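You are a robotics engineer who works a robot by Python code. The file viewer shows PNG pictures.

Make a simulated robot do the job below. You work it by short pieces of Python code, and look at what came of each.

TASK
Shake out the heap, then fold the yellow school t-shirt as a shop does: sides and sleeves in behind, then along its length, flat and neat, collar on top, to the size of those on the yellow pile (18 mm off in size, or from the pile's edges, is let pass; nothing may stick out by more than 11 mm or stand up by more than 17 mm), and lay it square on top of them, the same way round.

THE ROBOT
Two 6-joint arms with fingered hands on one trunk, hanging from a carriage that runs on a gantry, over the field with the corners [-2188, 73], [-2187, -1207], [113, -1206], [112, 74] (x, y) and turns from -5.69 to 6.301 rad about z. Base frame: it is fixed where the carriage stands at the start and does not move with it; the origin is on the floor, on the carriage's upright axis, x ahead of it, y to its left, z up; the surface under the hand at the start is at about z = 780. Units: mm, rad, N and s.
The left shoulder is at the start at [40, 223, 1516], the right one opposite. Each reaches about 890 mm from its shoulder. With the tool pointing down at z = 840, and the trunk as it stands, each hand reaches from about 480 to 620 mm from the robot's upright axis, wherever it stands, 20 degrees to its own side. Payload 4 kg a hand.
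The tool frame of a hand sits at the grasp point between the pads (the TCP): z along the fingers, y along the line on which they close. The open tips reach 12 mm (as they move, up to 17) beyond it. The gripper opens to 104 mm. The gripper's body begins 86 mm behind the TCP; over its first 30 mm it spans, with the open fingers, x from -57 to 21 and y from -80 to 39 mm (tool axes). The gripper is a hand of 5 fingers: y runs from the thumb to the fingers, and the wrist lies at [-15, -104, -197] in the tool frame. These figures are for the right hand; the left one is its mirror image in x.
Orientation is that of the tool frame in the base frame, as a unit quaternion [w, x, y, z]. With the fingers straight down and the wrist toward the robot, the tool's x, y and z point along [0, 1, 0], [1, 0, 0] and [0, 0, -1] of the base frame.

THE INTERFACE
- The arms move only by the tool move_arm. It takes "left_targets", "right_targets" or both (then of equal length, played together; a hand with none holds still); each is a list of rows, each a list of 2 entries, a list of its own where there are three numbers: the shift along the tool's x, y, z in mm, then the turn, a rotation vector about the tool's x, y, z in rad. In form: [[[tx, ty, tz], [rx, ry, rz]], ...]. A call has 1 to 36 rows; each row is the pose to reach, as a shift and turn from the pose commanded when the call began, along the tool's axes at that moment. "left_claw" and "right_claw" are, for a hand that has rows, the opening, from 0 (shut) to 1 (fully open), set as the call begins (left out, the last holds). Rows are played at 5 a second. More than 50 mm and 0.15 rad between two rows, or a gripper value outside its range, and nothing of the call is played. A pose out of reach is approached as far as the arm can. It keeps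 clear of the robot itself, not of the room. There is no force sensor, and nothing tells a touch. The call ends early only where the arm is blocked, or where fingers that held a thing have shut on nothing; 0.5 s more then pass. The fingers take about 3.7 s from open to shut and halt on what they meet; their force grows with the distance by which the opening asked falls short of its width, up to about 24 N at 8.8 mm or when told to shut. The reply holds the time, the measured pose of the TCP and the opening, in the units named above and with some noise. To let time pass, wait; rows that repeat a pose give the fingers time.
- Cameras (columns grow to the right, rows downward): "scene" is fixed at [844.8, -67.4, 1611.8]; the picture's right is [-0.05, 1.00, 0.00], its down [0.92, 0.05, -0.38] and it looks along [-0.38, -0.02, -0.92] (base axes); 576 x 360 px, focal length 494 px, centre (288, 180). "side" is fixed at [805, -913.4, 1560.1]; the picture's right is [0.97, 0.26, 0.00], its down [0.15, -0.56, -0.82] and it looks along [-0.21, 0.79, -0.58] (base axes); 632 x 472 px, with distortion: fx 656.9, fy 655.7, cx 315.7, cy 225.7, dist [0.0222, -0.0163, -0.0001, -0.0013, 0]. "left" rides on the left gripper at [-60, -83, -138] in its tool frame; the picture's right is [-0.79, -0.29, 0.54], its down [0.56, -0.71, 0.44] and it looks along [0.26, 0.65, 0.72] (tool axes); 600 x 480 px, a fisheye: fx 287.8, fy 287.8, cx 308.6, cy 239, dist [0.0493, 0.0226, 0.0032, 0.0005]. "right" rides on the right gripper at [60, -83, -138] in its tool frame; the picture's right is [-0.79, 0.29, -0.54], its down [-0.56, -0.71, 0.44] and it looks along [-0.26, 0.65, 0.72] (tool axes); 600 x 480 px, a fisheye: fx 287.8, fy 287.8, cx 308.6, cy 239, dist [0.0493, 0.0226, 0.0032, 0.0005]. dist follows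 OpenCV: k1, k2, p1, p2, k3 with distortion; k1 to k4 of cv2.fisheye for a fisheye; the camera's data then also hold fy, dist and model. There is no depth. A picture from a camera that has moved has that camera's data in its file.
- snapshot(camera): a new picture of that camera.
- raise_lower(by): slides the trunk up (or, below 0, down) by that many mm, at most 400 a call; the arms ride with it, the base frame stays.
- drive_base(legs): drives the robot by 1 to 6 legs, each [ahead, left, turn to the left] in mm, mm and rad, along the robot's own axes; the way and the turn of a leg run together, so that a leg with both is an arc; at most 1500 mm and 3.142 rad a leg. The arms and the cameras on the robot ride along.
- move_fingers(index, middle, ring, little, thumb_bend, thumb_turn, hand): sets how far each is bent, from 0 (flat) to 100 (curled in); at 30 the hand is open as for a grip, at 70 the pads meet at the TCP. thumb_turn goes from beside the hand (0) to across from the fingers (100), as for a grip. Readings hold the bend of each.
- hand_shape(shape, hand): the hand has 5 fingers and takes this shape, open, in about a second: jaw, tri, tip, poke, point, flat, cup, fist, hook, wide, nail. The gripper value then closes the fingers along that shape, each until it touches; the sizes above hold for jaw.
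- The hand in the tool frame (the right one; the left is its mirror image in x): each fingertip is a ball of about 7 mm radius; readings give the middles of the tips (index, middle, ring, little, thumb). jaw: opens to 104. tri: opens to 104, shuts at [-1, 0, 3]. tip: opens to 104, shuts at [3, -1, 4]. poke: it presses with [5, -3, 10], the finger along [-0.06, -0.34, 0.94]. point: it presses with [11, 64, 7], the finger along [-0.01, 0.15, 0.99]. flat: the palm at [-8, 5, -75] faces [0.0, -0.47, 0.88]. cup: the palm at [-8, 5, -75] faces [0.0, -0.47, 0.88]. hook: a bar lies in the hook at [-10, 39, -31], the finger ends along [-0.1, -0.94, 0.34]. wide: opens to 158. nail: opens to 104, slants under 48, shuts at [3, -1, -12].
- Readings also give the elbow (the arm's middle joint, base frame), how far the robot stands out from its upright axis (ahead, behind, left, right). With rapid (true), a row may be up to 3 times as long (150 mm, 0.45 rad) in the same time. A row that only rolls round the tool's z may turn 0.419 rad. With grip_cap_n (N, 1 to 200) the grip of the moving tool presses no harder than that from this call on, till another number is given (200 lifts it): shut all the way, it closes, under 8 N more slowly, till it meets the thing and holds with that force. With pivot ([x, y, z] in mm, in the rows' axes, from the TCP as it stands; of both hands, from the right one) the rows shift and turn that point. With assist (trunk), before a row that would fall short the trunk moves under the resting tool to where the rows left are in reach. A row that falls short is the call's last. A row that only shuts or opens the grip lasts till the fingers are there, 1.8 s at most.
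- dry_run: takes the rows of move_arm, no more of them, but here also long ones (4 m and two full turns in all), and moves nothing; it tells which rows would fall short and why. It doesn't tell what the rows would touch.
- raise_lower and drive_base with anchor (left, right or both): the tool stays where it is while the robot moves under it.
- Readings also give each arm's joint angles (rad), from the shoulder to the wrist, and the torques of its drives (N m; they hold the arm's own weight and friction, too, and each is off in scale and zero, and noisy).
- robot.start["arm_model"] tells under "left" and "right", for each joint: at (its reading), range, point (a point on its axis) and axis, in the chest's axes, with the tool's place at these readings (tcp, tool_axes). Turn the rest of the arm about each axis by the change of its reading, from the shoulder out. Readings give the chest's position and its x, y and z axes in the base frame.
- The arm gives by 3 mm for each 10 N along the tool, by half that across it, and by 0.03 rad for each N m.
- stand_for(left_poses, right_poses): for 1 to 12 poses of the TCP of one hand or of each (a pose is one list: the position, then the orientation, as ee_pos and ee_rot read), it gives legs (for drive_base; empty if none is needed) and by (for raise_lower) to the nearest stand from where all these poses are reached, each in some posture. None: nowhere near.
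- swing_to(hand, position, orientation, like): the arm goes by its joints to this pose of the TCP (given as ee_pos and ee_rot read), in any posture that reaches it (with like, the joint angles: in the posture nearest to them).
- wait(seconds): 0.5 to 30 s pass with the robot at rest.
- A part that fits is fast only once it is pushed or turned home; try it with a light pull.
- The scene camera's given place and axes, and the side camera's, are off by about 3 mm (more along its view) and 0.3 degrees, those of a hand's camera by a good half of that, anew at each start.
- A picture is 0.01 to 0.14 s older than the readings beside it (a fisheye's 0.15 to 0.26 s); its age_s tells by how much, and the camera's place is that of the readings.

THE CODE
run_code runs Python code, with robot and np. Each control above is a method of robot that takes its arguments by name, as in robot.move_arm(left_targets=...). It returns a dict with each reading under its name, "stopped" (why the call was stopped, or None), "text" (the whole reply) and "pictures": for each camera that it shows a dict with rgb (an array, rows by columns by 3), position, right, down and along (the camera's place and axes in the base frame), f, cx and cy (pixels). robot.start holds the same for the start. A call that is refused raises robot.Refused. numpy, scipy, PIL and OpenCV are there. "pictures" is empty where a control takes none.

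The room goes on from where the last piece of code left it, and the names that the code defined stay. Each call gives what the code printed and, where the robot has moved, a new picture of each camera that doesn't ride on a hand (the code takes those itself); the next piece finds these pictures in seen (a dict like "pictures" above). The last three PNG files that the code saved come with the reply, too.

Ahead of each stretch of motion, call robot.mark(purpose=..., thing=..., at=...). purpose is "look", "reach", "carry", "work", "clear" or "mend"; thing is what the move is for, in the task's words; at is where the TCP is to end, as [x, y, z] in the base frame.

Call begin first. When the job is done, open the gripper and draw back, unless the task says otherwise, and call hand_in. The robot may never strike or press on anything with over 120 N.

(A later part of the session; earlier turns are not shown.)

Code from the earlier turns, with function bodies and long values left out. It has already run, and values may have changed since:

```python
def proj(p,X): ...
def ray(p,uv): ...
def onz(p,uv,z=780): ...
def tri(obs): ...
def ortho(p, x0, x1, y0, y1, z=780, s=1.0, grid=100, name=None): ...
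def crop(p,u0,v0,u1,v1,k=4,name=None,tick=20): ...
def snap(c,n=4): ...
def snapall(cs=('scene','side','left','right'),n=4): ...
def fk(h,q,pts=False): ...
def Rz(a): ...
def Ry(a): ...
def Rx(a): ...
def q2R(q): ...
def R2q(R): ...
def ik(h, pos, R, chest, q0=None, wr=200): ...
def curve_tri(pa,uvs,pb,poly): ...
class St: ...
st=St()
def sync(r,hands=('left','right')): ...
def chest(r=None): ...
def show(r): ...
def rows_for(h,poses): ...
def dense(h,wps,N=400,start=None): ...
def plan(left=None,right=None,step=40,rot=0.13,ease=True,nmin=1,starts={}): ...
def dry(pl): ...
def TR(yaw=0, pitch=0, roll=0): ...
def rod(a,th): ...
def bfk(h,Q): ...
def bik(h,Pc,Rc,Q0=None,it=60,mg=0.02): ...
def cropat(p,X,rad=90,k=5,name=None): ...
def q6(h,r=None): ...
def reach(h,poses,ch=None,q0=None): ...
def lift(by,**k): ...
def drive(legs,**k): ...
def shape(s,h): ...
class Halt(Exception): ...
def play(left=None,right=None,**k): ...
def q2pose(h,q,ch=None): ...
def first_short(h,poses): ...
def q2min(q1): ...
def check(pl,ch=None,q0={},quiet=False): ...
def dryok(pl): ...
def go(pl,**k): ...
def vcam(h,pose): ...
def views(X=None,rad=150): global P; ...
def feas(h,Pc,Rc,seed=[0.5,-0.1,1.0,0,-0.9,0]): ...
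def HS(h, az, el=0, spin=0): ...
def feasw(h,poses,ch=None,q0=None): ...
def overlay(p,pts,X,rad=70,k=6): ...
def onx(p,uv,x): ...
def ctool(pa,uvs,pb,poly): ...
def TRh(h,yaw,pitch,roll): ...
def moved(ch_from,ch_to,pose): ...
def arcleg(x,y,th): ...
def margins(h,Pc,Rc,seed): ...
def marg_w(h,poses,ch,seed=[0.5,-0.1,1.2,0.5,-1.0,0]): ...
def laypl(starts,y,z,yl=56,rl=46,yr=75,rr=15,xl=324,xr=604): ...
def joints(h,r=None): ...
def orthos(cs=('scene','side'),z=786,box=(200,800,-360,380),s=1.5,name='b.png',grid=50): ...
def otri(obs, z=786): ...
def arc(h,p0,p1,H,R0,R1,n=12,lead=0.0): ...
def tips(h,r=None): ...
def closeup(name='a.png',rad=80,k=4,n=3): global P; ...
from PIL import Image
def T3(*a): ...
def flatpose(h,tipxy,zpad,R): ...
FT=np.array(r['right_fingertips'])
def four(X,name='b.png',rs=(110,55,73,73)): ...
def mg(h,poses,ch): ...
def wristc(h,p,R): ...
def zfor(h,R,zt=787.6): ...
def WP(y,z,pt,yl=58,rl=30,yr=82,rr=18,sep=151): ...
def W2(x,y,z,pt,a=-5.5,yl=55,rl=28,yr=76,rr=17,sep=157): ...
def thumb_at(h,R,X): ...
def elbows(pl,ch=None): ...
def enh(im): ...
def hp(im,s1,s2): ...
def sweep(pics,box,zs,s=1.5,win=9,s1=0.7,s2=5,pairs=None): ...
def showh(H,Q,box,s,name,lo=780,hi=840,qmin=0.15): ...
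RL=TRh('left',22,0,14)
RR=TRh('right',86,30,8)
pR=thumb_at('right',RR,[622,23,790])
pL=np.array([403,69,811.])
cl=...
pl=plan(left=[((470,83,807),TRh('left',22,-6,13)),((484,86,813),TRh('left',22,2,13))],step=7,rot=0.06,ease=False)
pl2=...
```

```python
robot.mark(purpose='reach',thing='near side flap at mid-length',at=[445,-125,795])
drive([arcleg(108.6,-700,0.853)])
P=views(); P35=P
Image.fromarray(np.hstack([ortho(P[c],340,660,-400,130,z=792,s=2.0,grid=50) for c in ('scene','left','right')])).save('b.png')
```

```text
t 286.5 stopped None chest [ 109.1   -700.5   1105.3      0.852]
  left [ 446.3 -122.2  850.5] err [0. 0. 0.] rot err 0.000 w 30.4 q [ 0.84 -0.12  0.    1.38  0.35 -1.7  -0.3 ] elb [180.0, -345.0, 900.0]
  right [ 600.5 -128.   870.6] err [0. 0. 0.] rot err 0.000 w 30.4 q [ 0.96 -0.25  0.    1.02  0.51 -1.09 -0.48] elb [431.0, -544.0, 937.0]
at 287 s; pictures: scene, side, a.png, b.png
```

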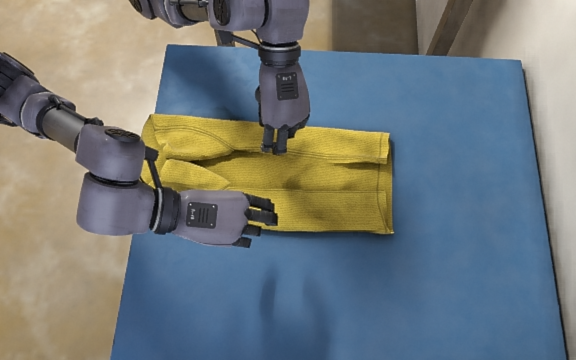

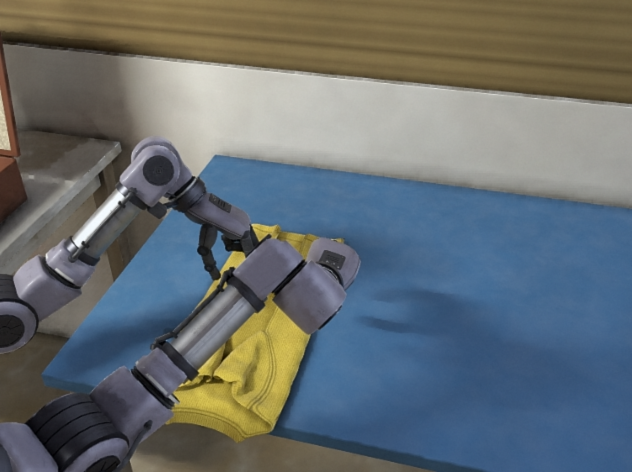

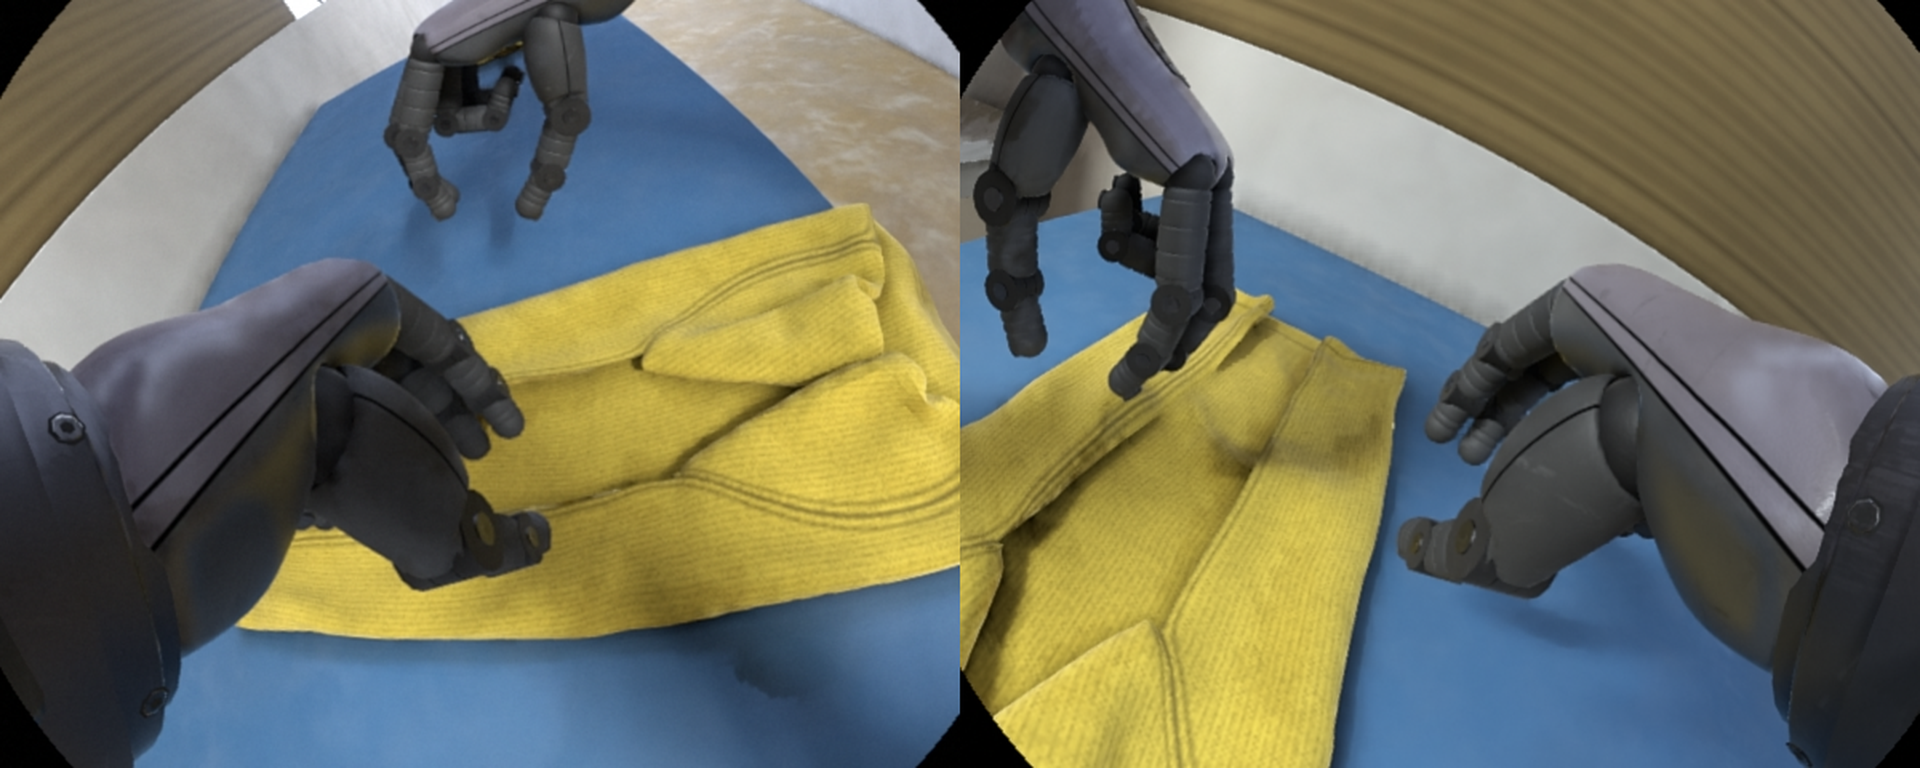

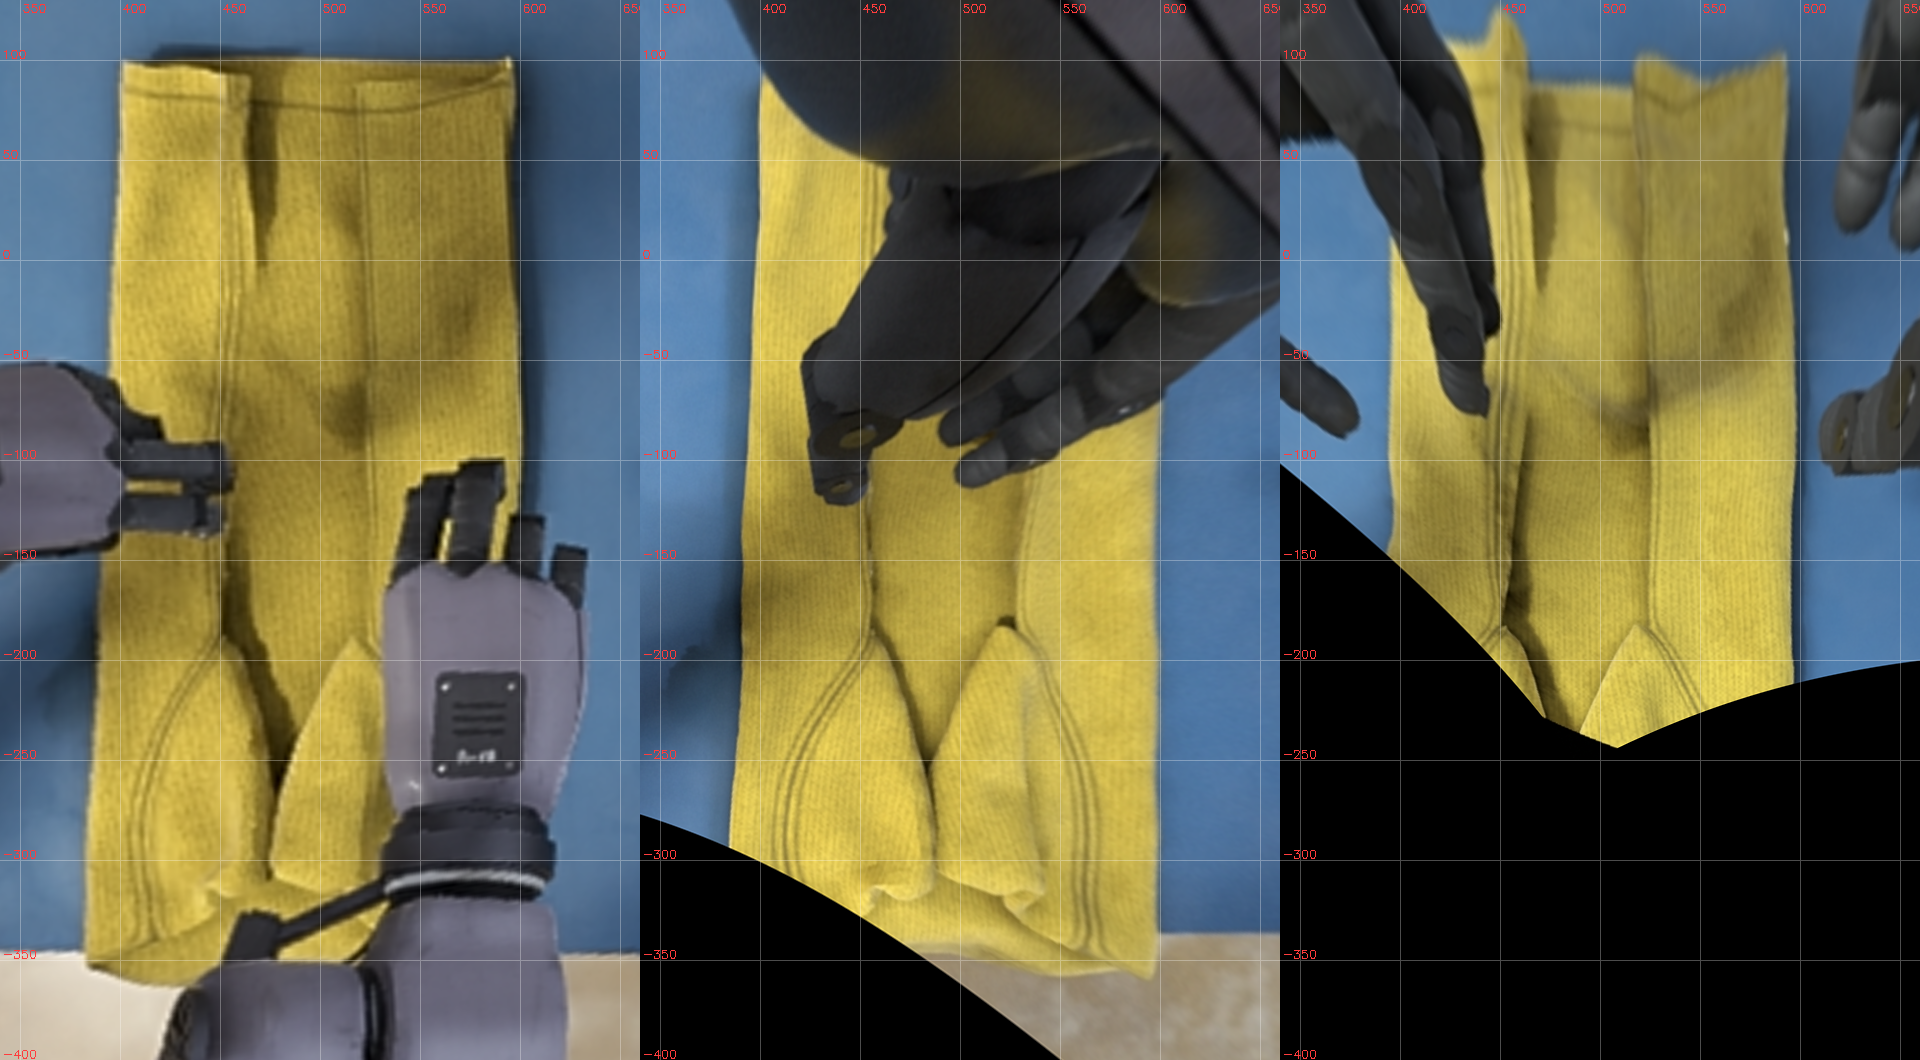

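```python
RL=TRh('left',10,-3,3)
z,Wt=zfor('left',RL,792.3); pL=np.array([444,-152,z]); print((Wt+pL).round(1))
pl=plan(left=[(pL+[0,4,25],TRh('left',11,-2,5)),(pL,RL)],step=20)
go(pl)
cl={'left':[(pL+RL[:,1]*[1,1,0]*12*min(1,(i+1)/6)+[0,0,0.8*i/6],RL) for i in range(7)]}
play(**cl,lc=0)
robot.mark(purpose='work',thing='draw the near side flap in at mid-length',at=[468,-150,806])
pl=plan(left=[((462,-150,803),TRh('left',10,-5,3)),((468,-150,806),TRh('left',10,-8,3))],step=7,ease=False)
go(pl)
P=views()
Image.fromarray(np.hstack([ortho(P[c],340,660,-400,130,z=792,s=2.0,grid=50) for c in ('scene','left','right')])).save('b.png')
```

```text
[[ 468.2 -156.   793.1]
 [ 465.  -139.1  792.3]
 [ 420.3 -155.9  796.5]]
left n 5 maxerr 0.0  body 0.12@4 lim 0.18 |q5| 1.67 dq 0.06 elb y<-352 z>875 wr y<-110 z>999 end [ 0.73 -0.22  1.41  0.18 -1.67 -0.49]
t 287.9 stopped None chest [ 109.1   -700.9   1105.3      0.852]
  left [ 444.2 -152.6  798.2] err [ 0.2 -0.6  0.1] rot err 0.006 w 30.4 q [ 0.73 -0.22  0.    1.41  0.18 -1.67 -0.48] elb [187.0, -388.0, 876.0]
  right [ 600.6 -128.5  870.5] err [ 0.1 -0.5 -0.1] rot err 0.000 w 30.4 q [ 0.96 -0.25  0.    1.02  0.51 -1.09 -0.48] elb [431.0, -544.0, 937.0]
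t 289.7 stopped None chest [ 109.1   -701.1   1105.3      0.852]
  left [ 455.7 -150.4  798.7] err [-0.1 -0.5 -0.2] rot err 0.006 w 0.0 q [ 0.76 -0.23  0.    1.36  0.18 -1.64 -0.48] elb [193.0, -385.0, 883.0]
  right [ 600.6 -128.6  870.4] err [ 0.1 -0.6 -0.2] rot err 0.000 w 30.4 q [ 0.96 -0.25  0.    1.02  0.51 -1.09 -0.48] elb [431.0, -544.0, 937.0]
left n 3 maxerr 0.0  body 0.12@0 lim 0.15 |q5| 1.64 dq 0.06 elb y<-378 z>890 wr y<-138 z>1005 end [ 0.85 -0.26  1.22  0.11 -1.66 -0.47]
t 290.8 stopped None chest [ 109.    -701.1   1105.2      0.852]
  left [ 467.8 -150.7  805.7] err [-0.2 -0.7 -0.3] rot err 0.005 w 0.0 q [ 0.85 -0.26  0.    1.22  0.11 -1.66 -0.46] elb [211.0, -380.0, 907.0]
  right [ 600.4 -128.6  870.3] err [-0.1 -0.6 -0.3] rot err 0.000 w 30.4 q [ 0.96 -0.25  0.    1.02  0.51 -1.09 -0.48] elb [431.0, -544.0, 937.0]
at 291 s; pictures: scene, side, a.png, b.png
```

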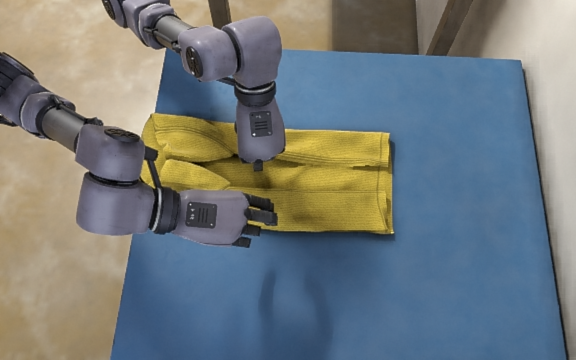

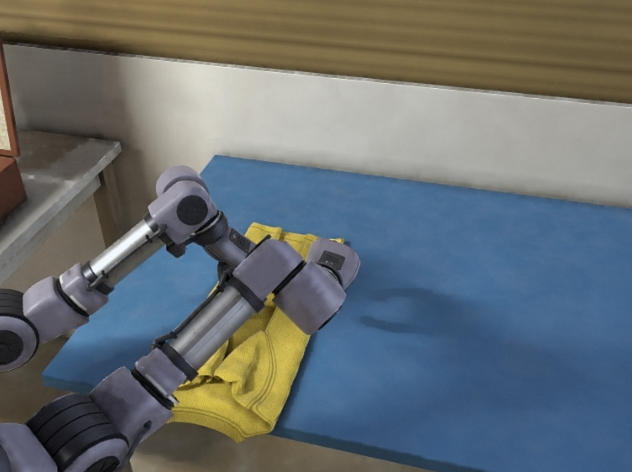

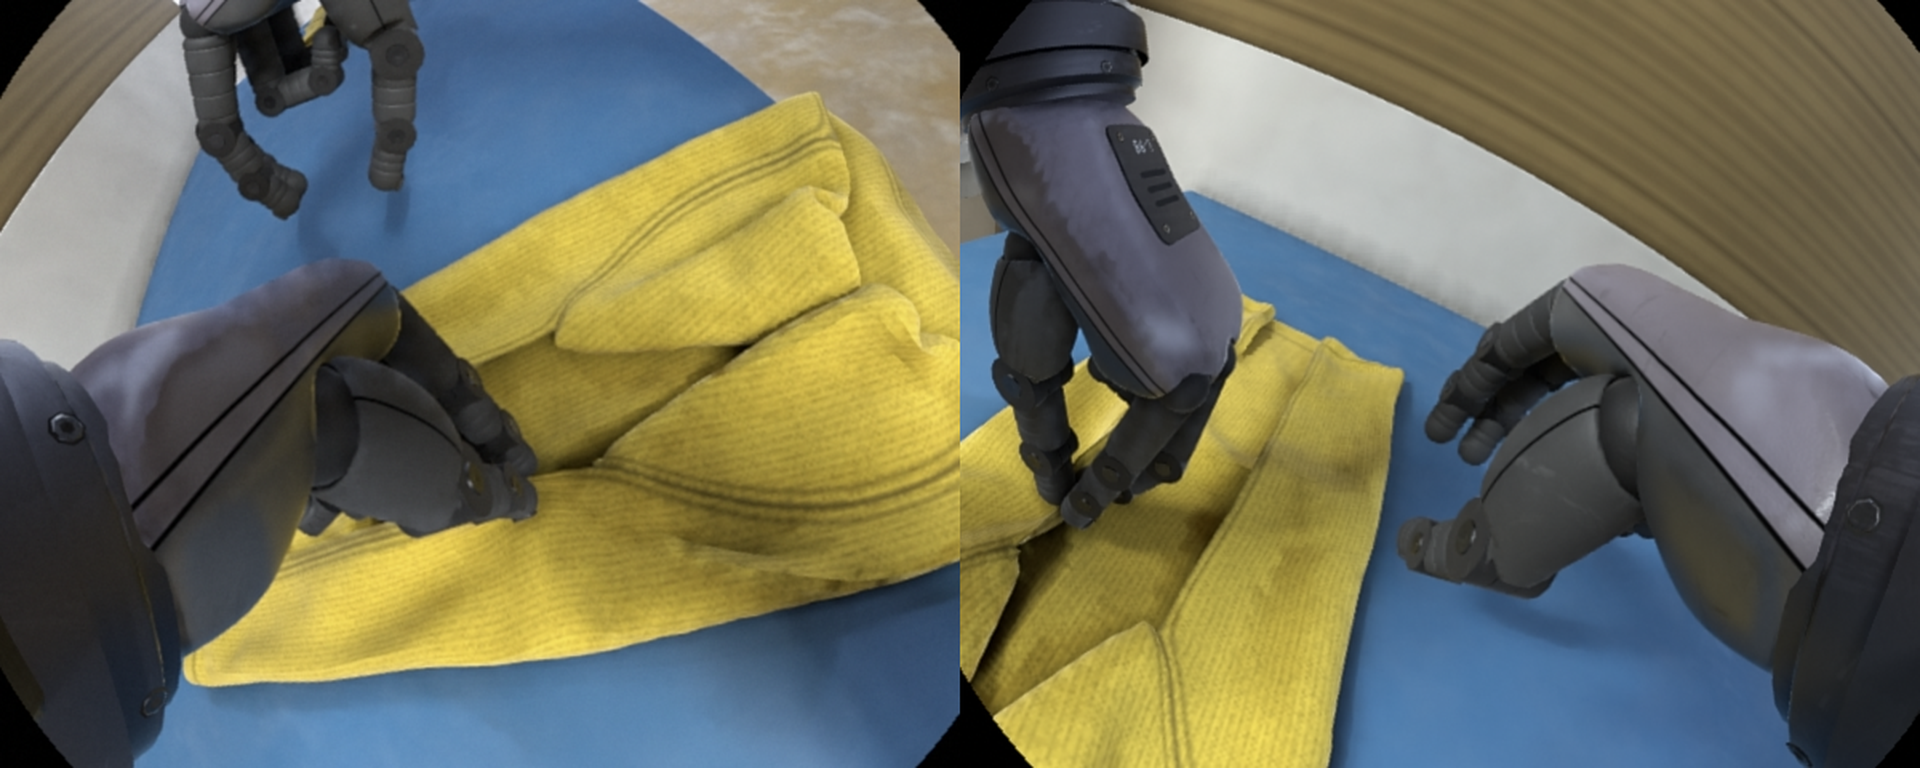

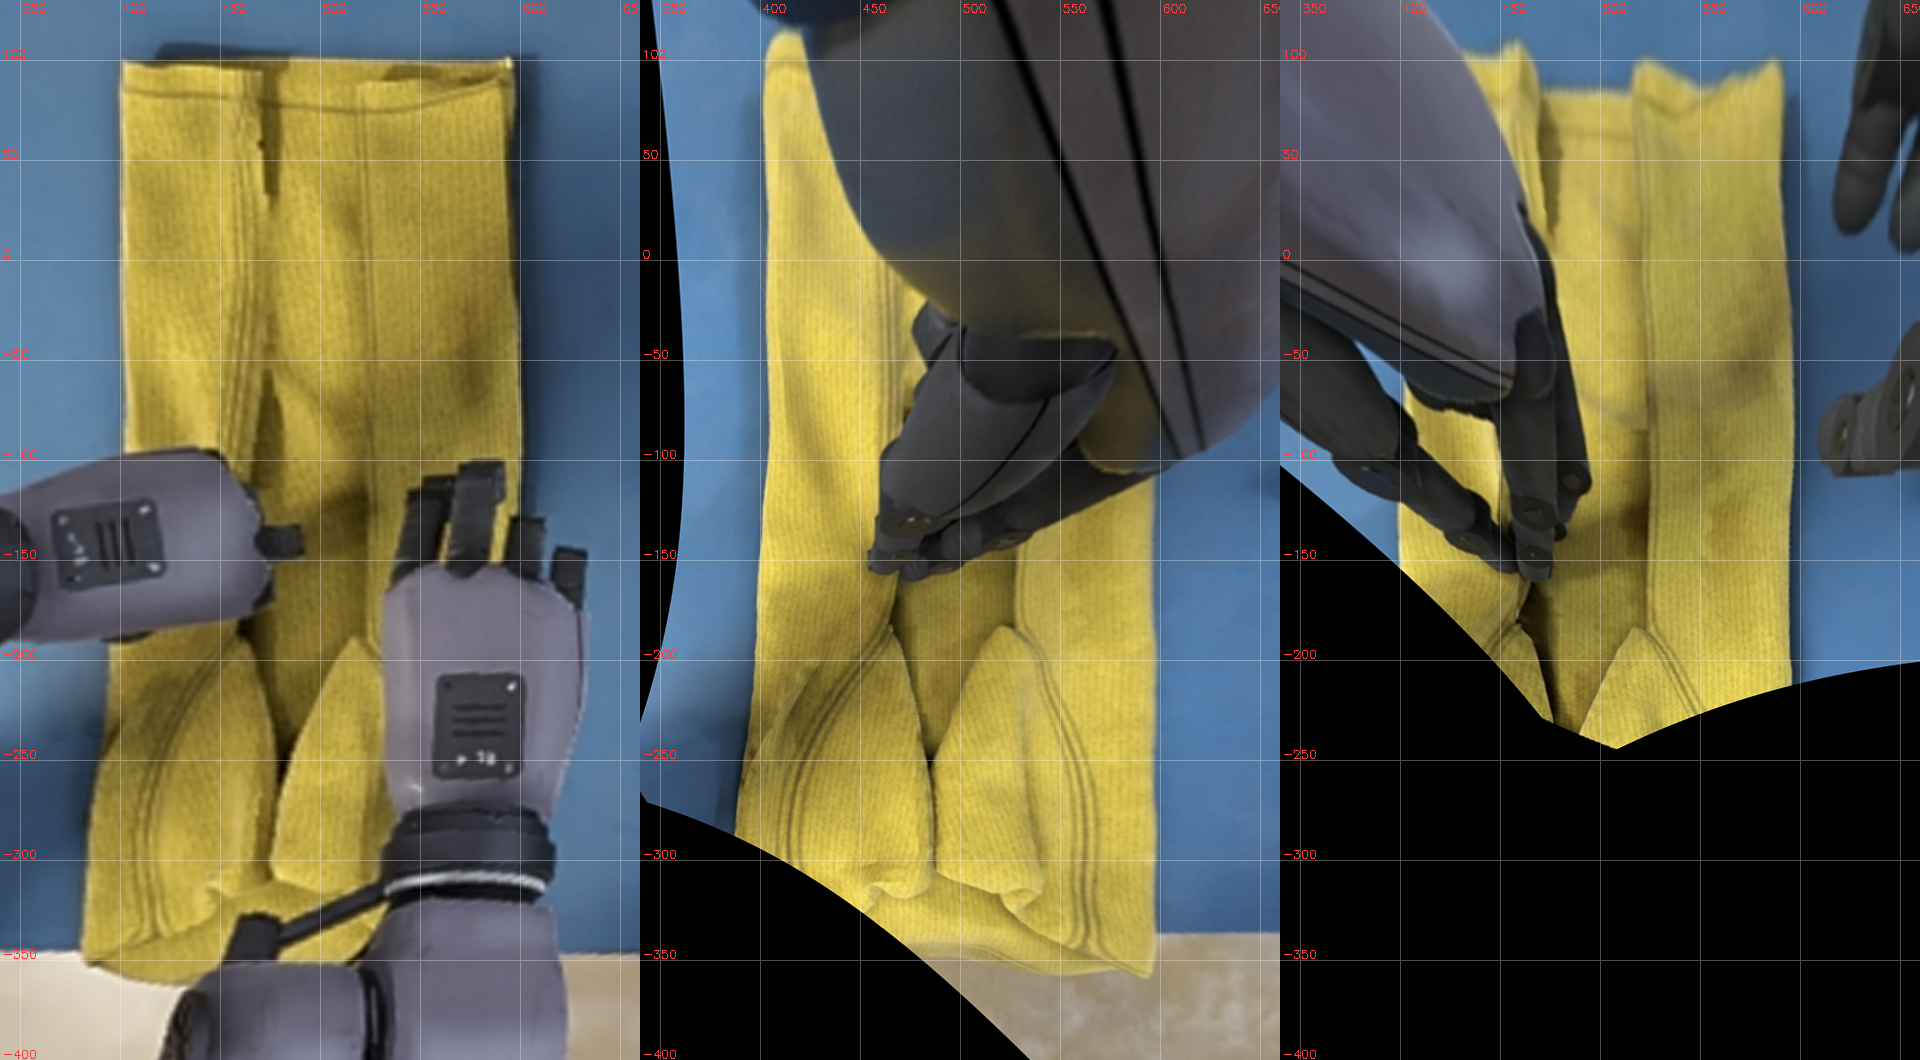

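```python
robot.mark(purpose='clear',thing='near side flap',at=[460,-140,860])
pl=plan(left=[((482,-148,806),TRh('left',10,-4,3)),((494,-146,813),TRh('left',10,2,3))],step=7,rot=0.06,ease=False)
pl2=plan(left=[((484,-142,842),TRh('left',16,2,7)),((440,-130,868),TRh('left',30,4,16))],step=25,starts={'left':pl['left'][-1]})
go({'left':[(st.cmd['left'][0]+[3,0,0],st.cmd['left'][1])]+pl['left']+pl2['left']},lc=0.3)
robot.mark(purpose='reach',thing='sleeves',at=[520,-310,830])
drive([arcleg(109,-880,0.853)])
P=views(); P36=P
Image.fromarray(np.hstack([ortho(P[c],340,660,-400,130,z=795,s=2.0,grid=50) for c in ('scene','left','right')])).save('b.png')
print(FT)
```

```text
left n 11 maxerr 0.0  body 0.12@5 lim 0.14 |q5| 1.53 dq 0.11 elb y<-363 z>876 wr y<-129 z>1005 end [ 0.75 -0.13  1.57  0.3  -1.66 -0.05]
t 293.7 stopped None chest [ 109.3   -701.1   1105.2      0.852]
  left [ 440.  -131.5  867.5] err [-0.  -1.5 -0.5] rot err 0.005 w 31.2 q [ 0.75 -0.14  0.    1.57  0.3  -1.67 -0.05] elb [170.0, -364.0, 876.0]
  right [ 600.9 -128.7  870.5] err [ 0.4 -0.7 -0.1] rot err 0.000 w 30.4 q [ 0.96 -0.25  0.    1.02  0.51 -1.09 -0.48] elb [431.0, -544.0, 937.0]
t 295.8 stopped None chest [ 109.1   -879.8   1105.3      0.854]
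  left [ 439.1 -309.1  868. ] err [0. 0. 0.] rot err 0.000 w 31.2 q [ 0.75 -0.14  0.    1.57  0.3  -1.66 -0.05] elb [170.0, -543.0, 876.0]
  right [ 599.7 -306.5  870.6] err [0. 0. 0.] rot err 0.000 w 30.4 q [ 0.96 -0.25  0.    1.02  0.51 -1.09 -0.48] elb [430.0, -723.0, 937.0]
[[ 15.   95.3 -24. ]
 [-10.2 105.6 -18.9]
 [-34.8  95.7 -23.9]
 [-58.6  72.  -32.2]
 [ 41.3  57.4 -47.6]]
at 296 s; pictures: scene, side, a.png, b.png
```

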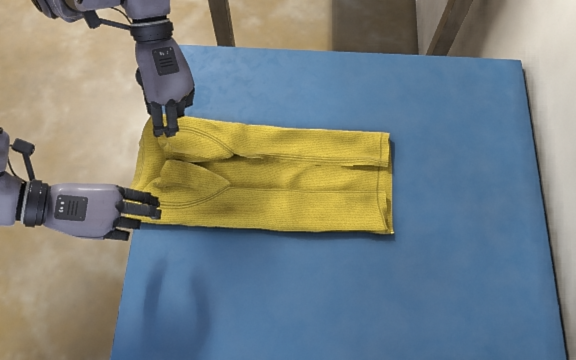

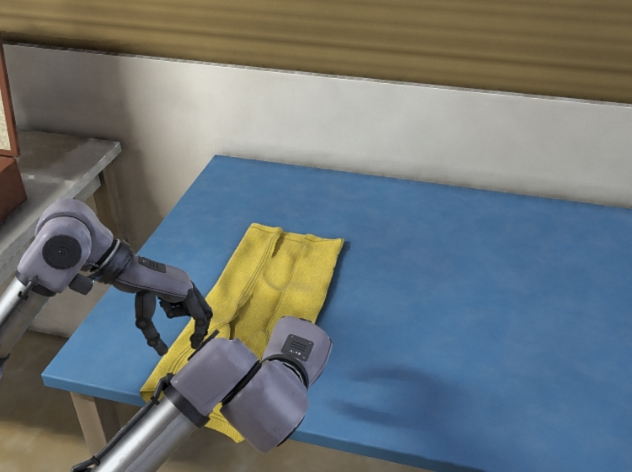

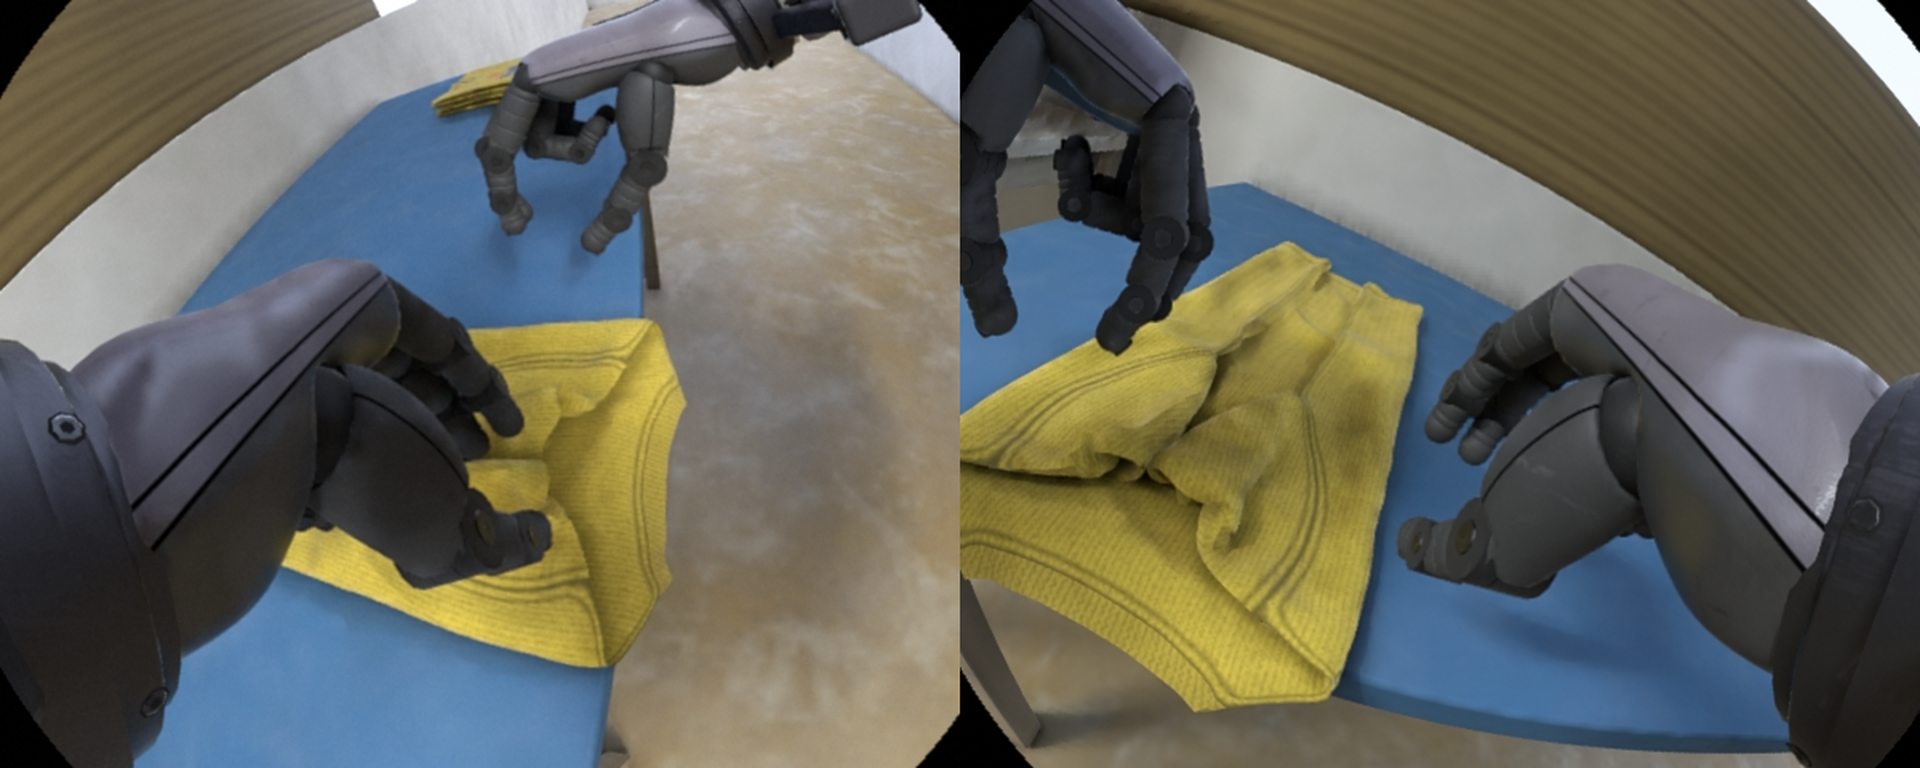

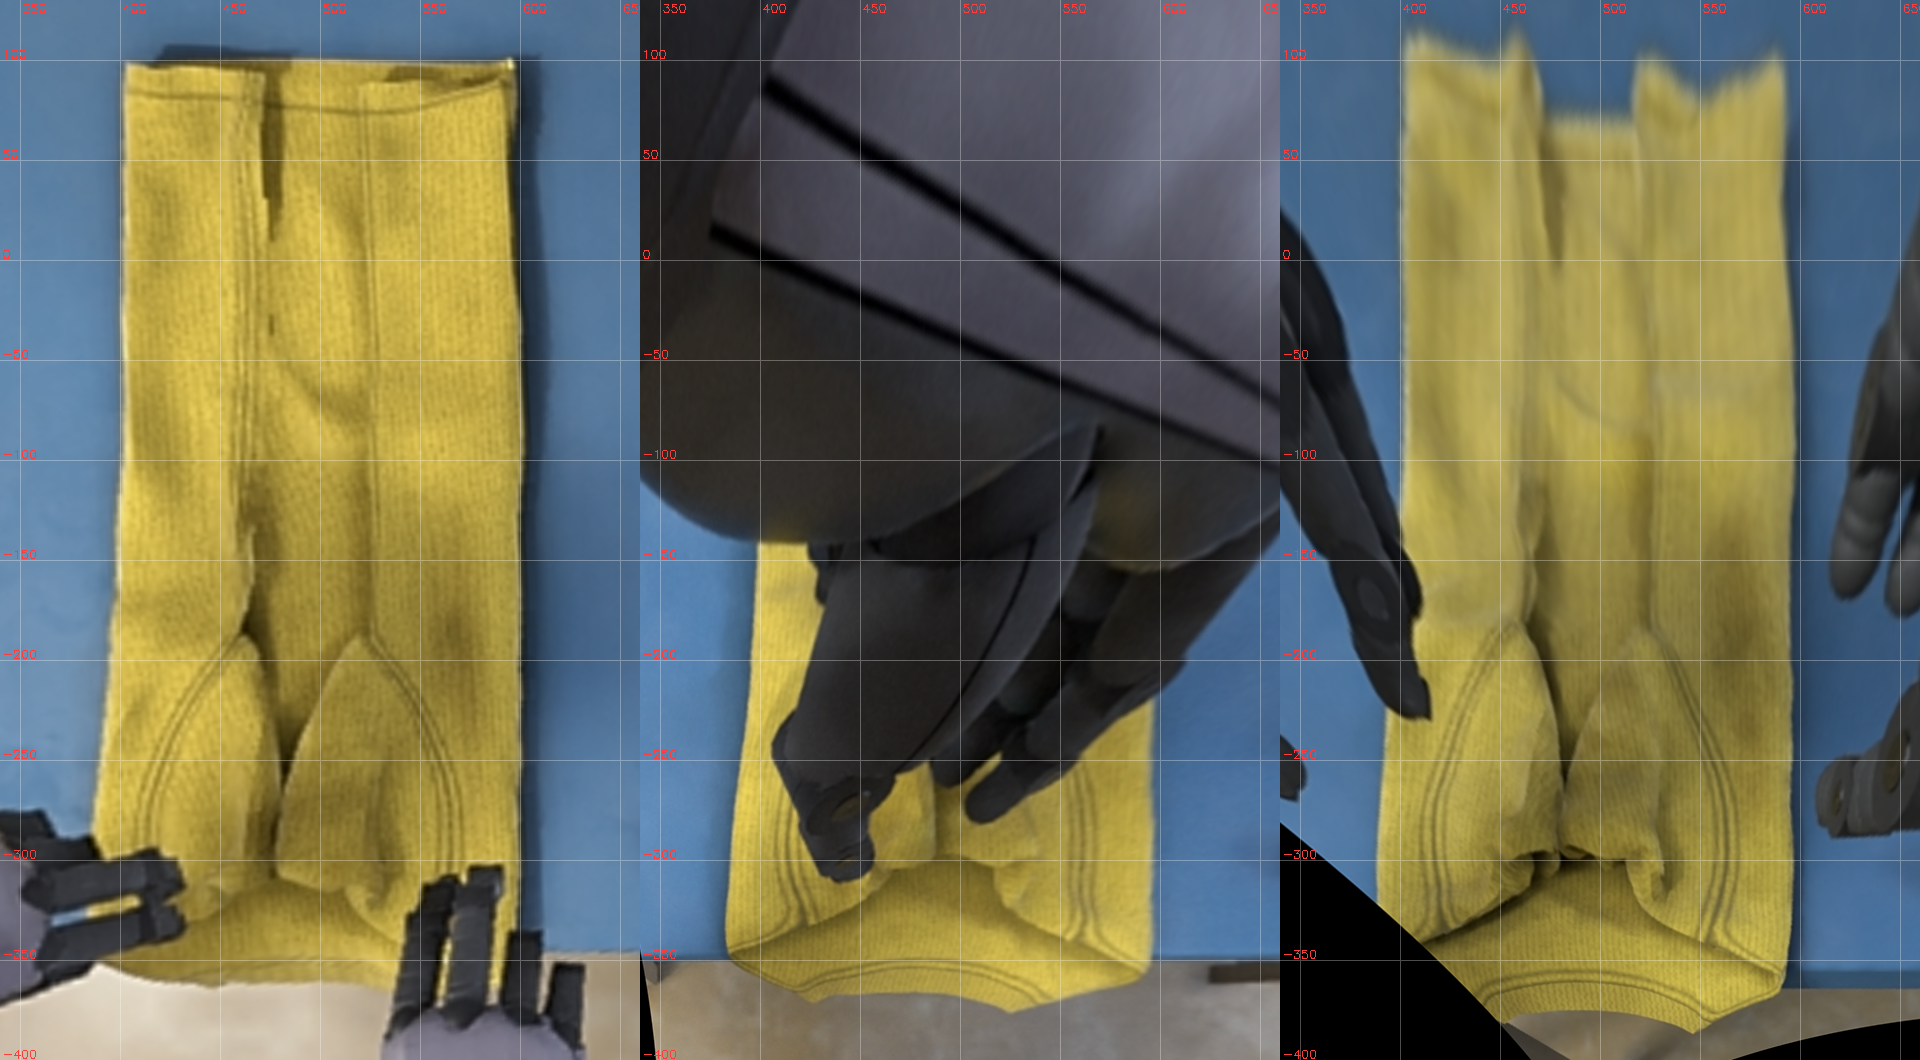

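```python
P=snapall(n=10); P36=P
Image.fromarray(enh(crop(P['right'],0,205,240,400,8))).save('a.png')
Image.fromarray(enh(crop(P['left'],280,190,440,420,6))).save('b.png')
```

```text
at 296 s; pictures: a.png, b.png
```

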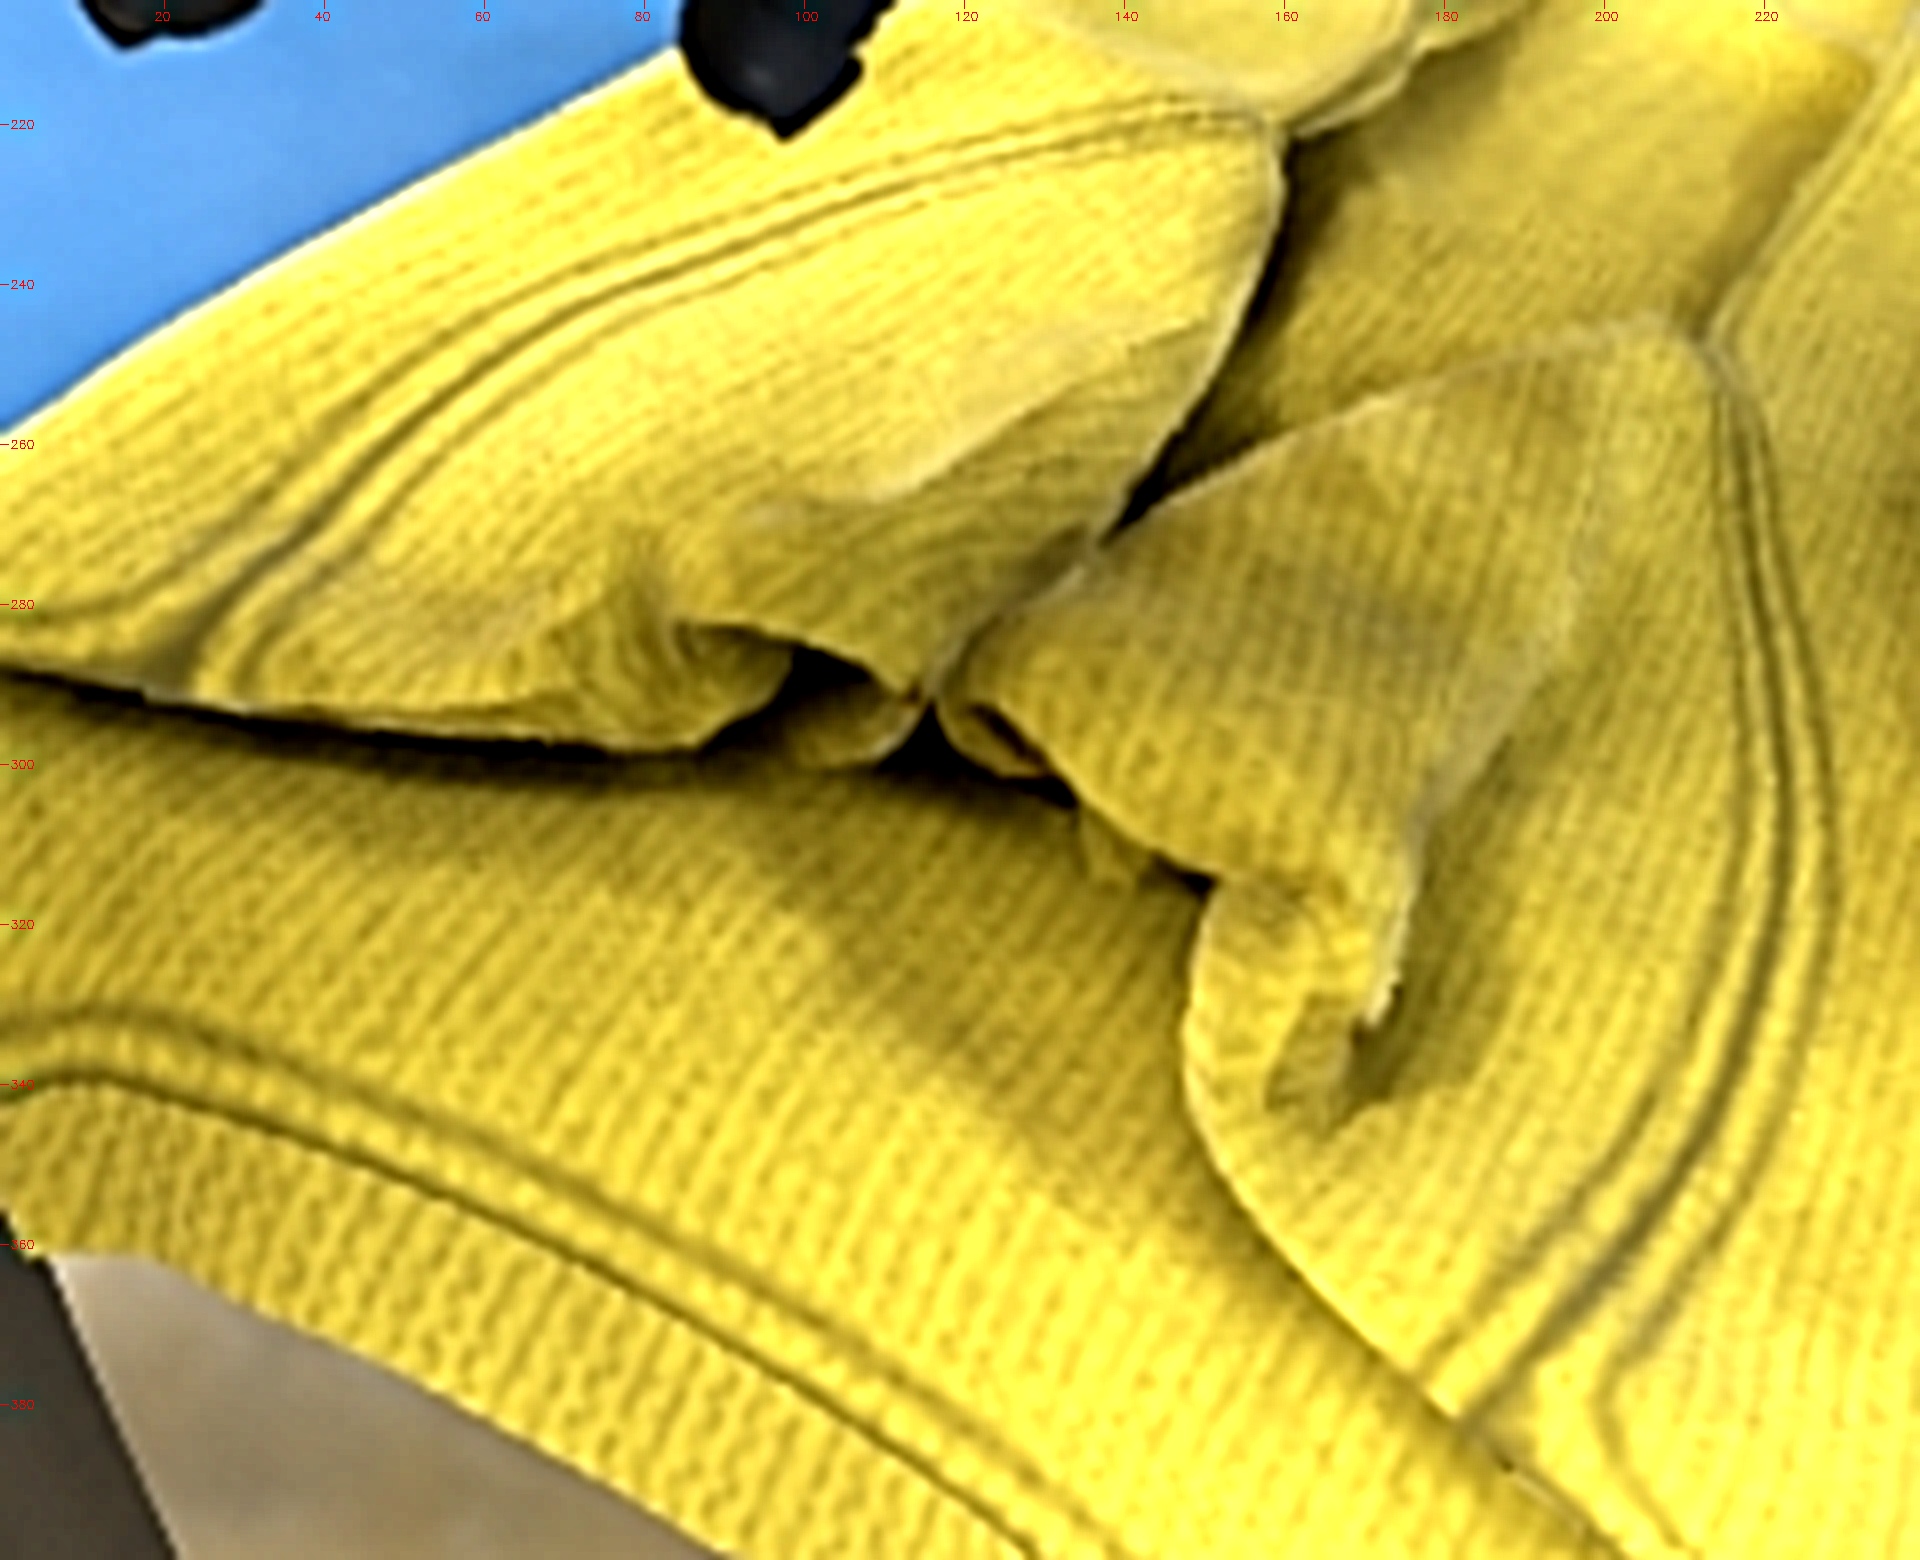

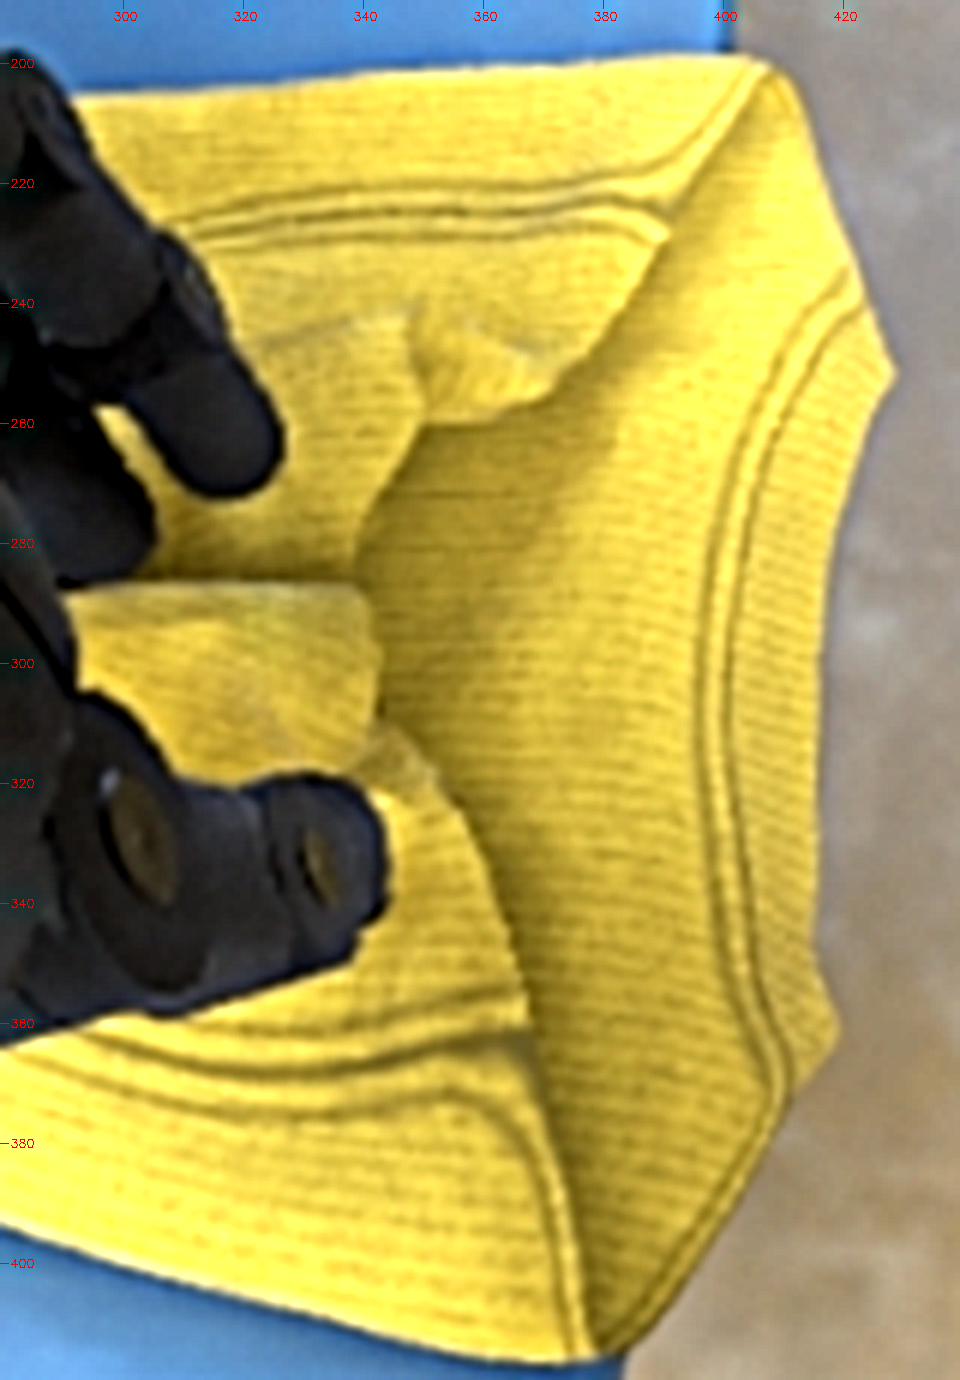

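```python
robot.mark(purpose='work',thing='press the sleeves flat',at=[500,-340,735])
for yw,rl in [(84,0),(90,0),(96,0),(90,3)]:
    p,R,Wf=flatpose('right',(505,-250),3,TRh('right',yw,21,rl)); print(yw,rl,p.round(),mg('right',[(p,R),(p+[0,0,-12],R),(p+[0,0,60],R)],chest()),Wf.round().tolist())
```

```text
84 0 [ 485. -340.  734.] [-1. -1. -1.] [[479.0, -259.0, 791.0], [505.0, -250.0, 790.0], [528.0, -264.0, 791.0], [549.0, -291.0, 790.0], [448.0, -300.0, 799.0]]
90 0 [ 495. -342.  734.] [-1. -1. -1.] [[480.0, -261.0, 791.0], [505.0, -250.0, 790.0], [530.0, -261.0, 791.0], [553.0, -286.0, 790.0], [453.0, -305.0, 799.0]]
96 0 [ 504. -342.  734.] [-1. -1. -1.] [[481.0, -264.0, 791.0], [505.0, -250.0, 790.0], [531.0, -258.0, 791.0], [557.0, -281.0, 790.0], [460.0, -310.0, 799.0]]
90 3 [ 494. -342.  735.] [-1. -1. -1.] [[480.0, -262.0, 792.0], [505.0, -250.0, 790.0], [530.0, -261.0, 790.0], [554.0, -285.0, 788.0], [455.0, -306.0, 802.0]]
at 296 s; pictures: none, as the robot has not moved
```

```python
ch=chest()
for dx,dy in [(0,0),(0,40),(-50,0),(-50,40),(-90,0),(-90,40)]:
    c=(ch[0]+dx,ch[1]+dy,ch[2],ch[3]); out=[]
    for yw in (84,92,100,108):
        p,R,Wf=flatpose('right',(505,-250),0,TRh('right',yw,21,1)); out.append(mg('right',[(p,R)],c)[0].round(2))
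    print(dx,dy,out)
for dx,dy in [(0,0),(0,-40),(0,40)]:
    c=(ch[0]+dx,ch[1]+dy,ch[2],ch[3]); out=[]
    for yw in (0,10,20,30,40):
        p,R,Wf=flatpose('left',(535,-270),0,TRh('left',yw,21,1)); out.append(mg('left',[(p,R)],c)[0].round(2))
    print('L',dx,dy,out)
```

```text
0 0 [np.float64(-1.0), np.float64(-1.0), np.float64(-0.16), np.float64(0.18)]
0 40 [np.float64(-1.0), np.float64(-1.0), np.float64(-0.24), np.float64(0.09)]
-50 0 [np.float64(-1.0), np.float64(-0.06), np.float64(0.27), np.float64(0.43)]
-50 40 [np.float64(-1.0), np.float64(-0.13), np.float64(0.19), np.float64(0.51)]
-90 0 [np.float64(-0.04), np.float64(0.28), np.float64(0.47), np.float64(-1.0)]
-90 40 [np.float64(-0.11), np.float64(0.21), np.float64(0.53), np.float64(0.54)]
L 0 0 [np.float64(0.77), np.float64(0.59), np.float64(0.18), np.float64(-0.23), np.float64(-1.0)]
L 0 -40 [np.float64(0.77), np.float64(0.88), np.float64(0.51), np.float64(0.12), np.float64(-0.24)]
L 0 40 [np.float64(0.67), np.float64(0.27), np.float64(-0.16), np.float64(-1.0), np.float64(-1.0)]
at 296 s; pictures: none, as the robot has not moved
```

```python
def flat(h):
    shape('flat',h); r=robot.move_fingers(ring=1,little=6,hand=h); st.r=r
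RF=TRh('right',108,21,1)
pF,_,Wf=flatpose('right',(496,-250),3,RF); print(pF,Wf.round())
pl=plan(left=[((392,-300,872),TRh('left',35,4,20))],right=[((555,-325,835),TRh('right',98,23,6)),(pF+[4,-2,50],RF)],step=35)
check(pl); pl2=plan(right=[(pF,RF)],step=14,starts={'right':pl['right'][-1]}); check(pl2,q0=st.qend); print(dryok(pl))
```

```text
[ 514.379 -340.634  734.548] [[ 476. -269.  791.]
 [ 496. -250.  790.]
 [ 523. -253.  791.]
 [ 553. -269.  789.]
 [ 465. -319.  800.]]
left n 5 maxerr 0.0  body 0.22@0 lim 0.28 |q5| 1.67 dq 0.04 elb y<-527 z>855 wr y<-300 z>1044 end [ 0.67 -0.01  1.72  0.43 -1.71  0.08]
right n 5 maxerr 0.0  body 0.03@4 lim 0.08 |q5| 1.13 dq 0.11 elb y<-724 z>889 wr y<-488 z>931 end [ 0.76 -0.32  1.16  0.53 -1.27 -0.86]
right n 5 maxerr 0.0  body 0.03@0 lim 0.08 |q5| 1.16 dq 0.03 elb y<-740 z>883 wr y<-495 z>881 end [ 0.74 -0.31  1.05  0.57 -1.16 -0.95]
True
at 296 s; pictures: scene, side
```

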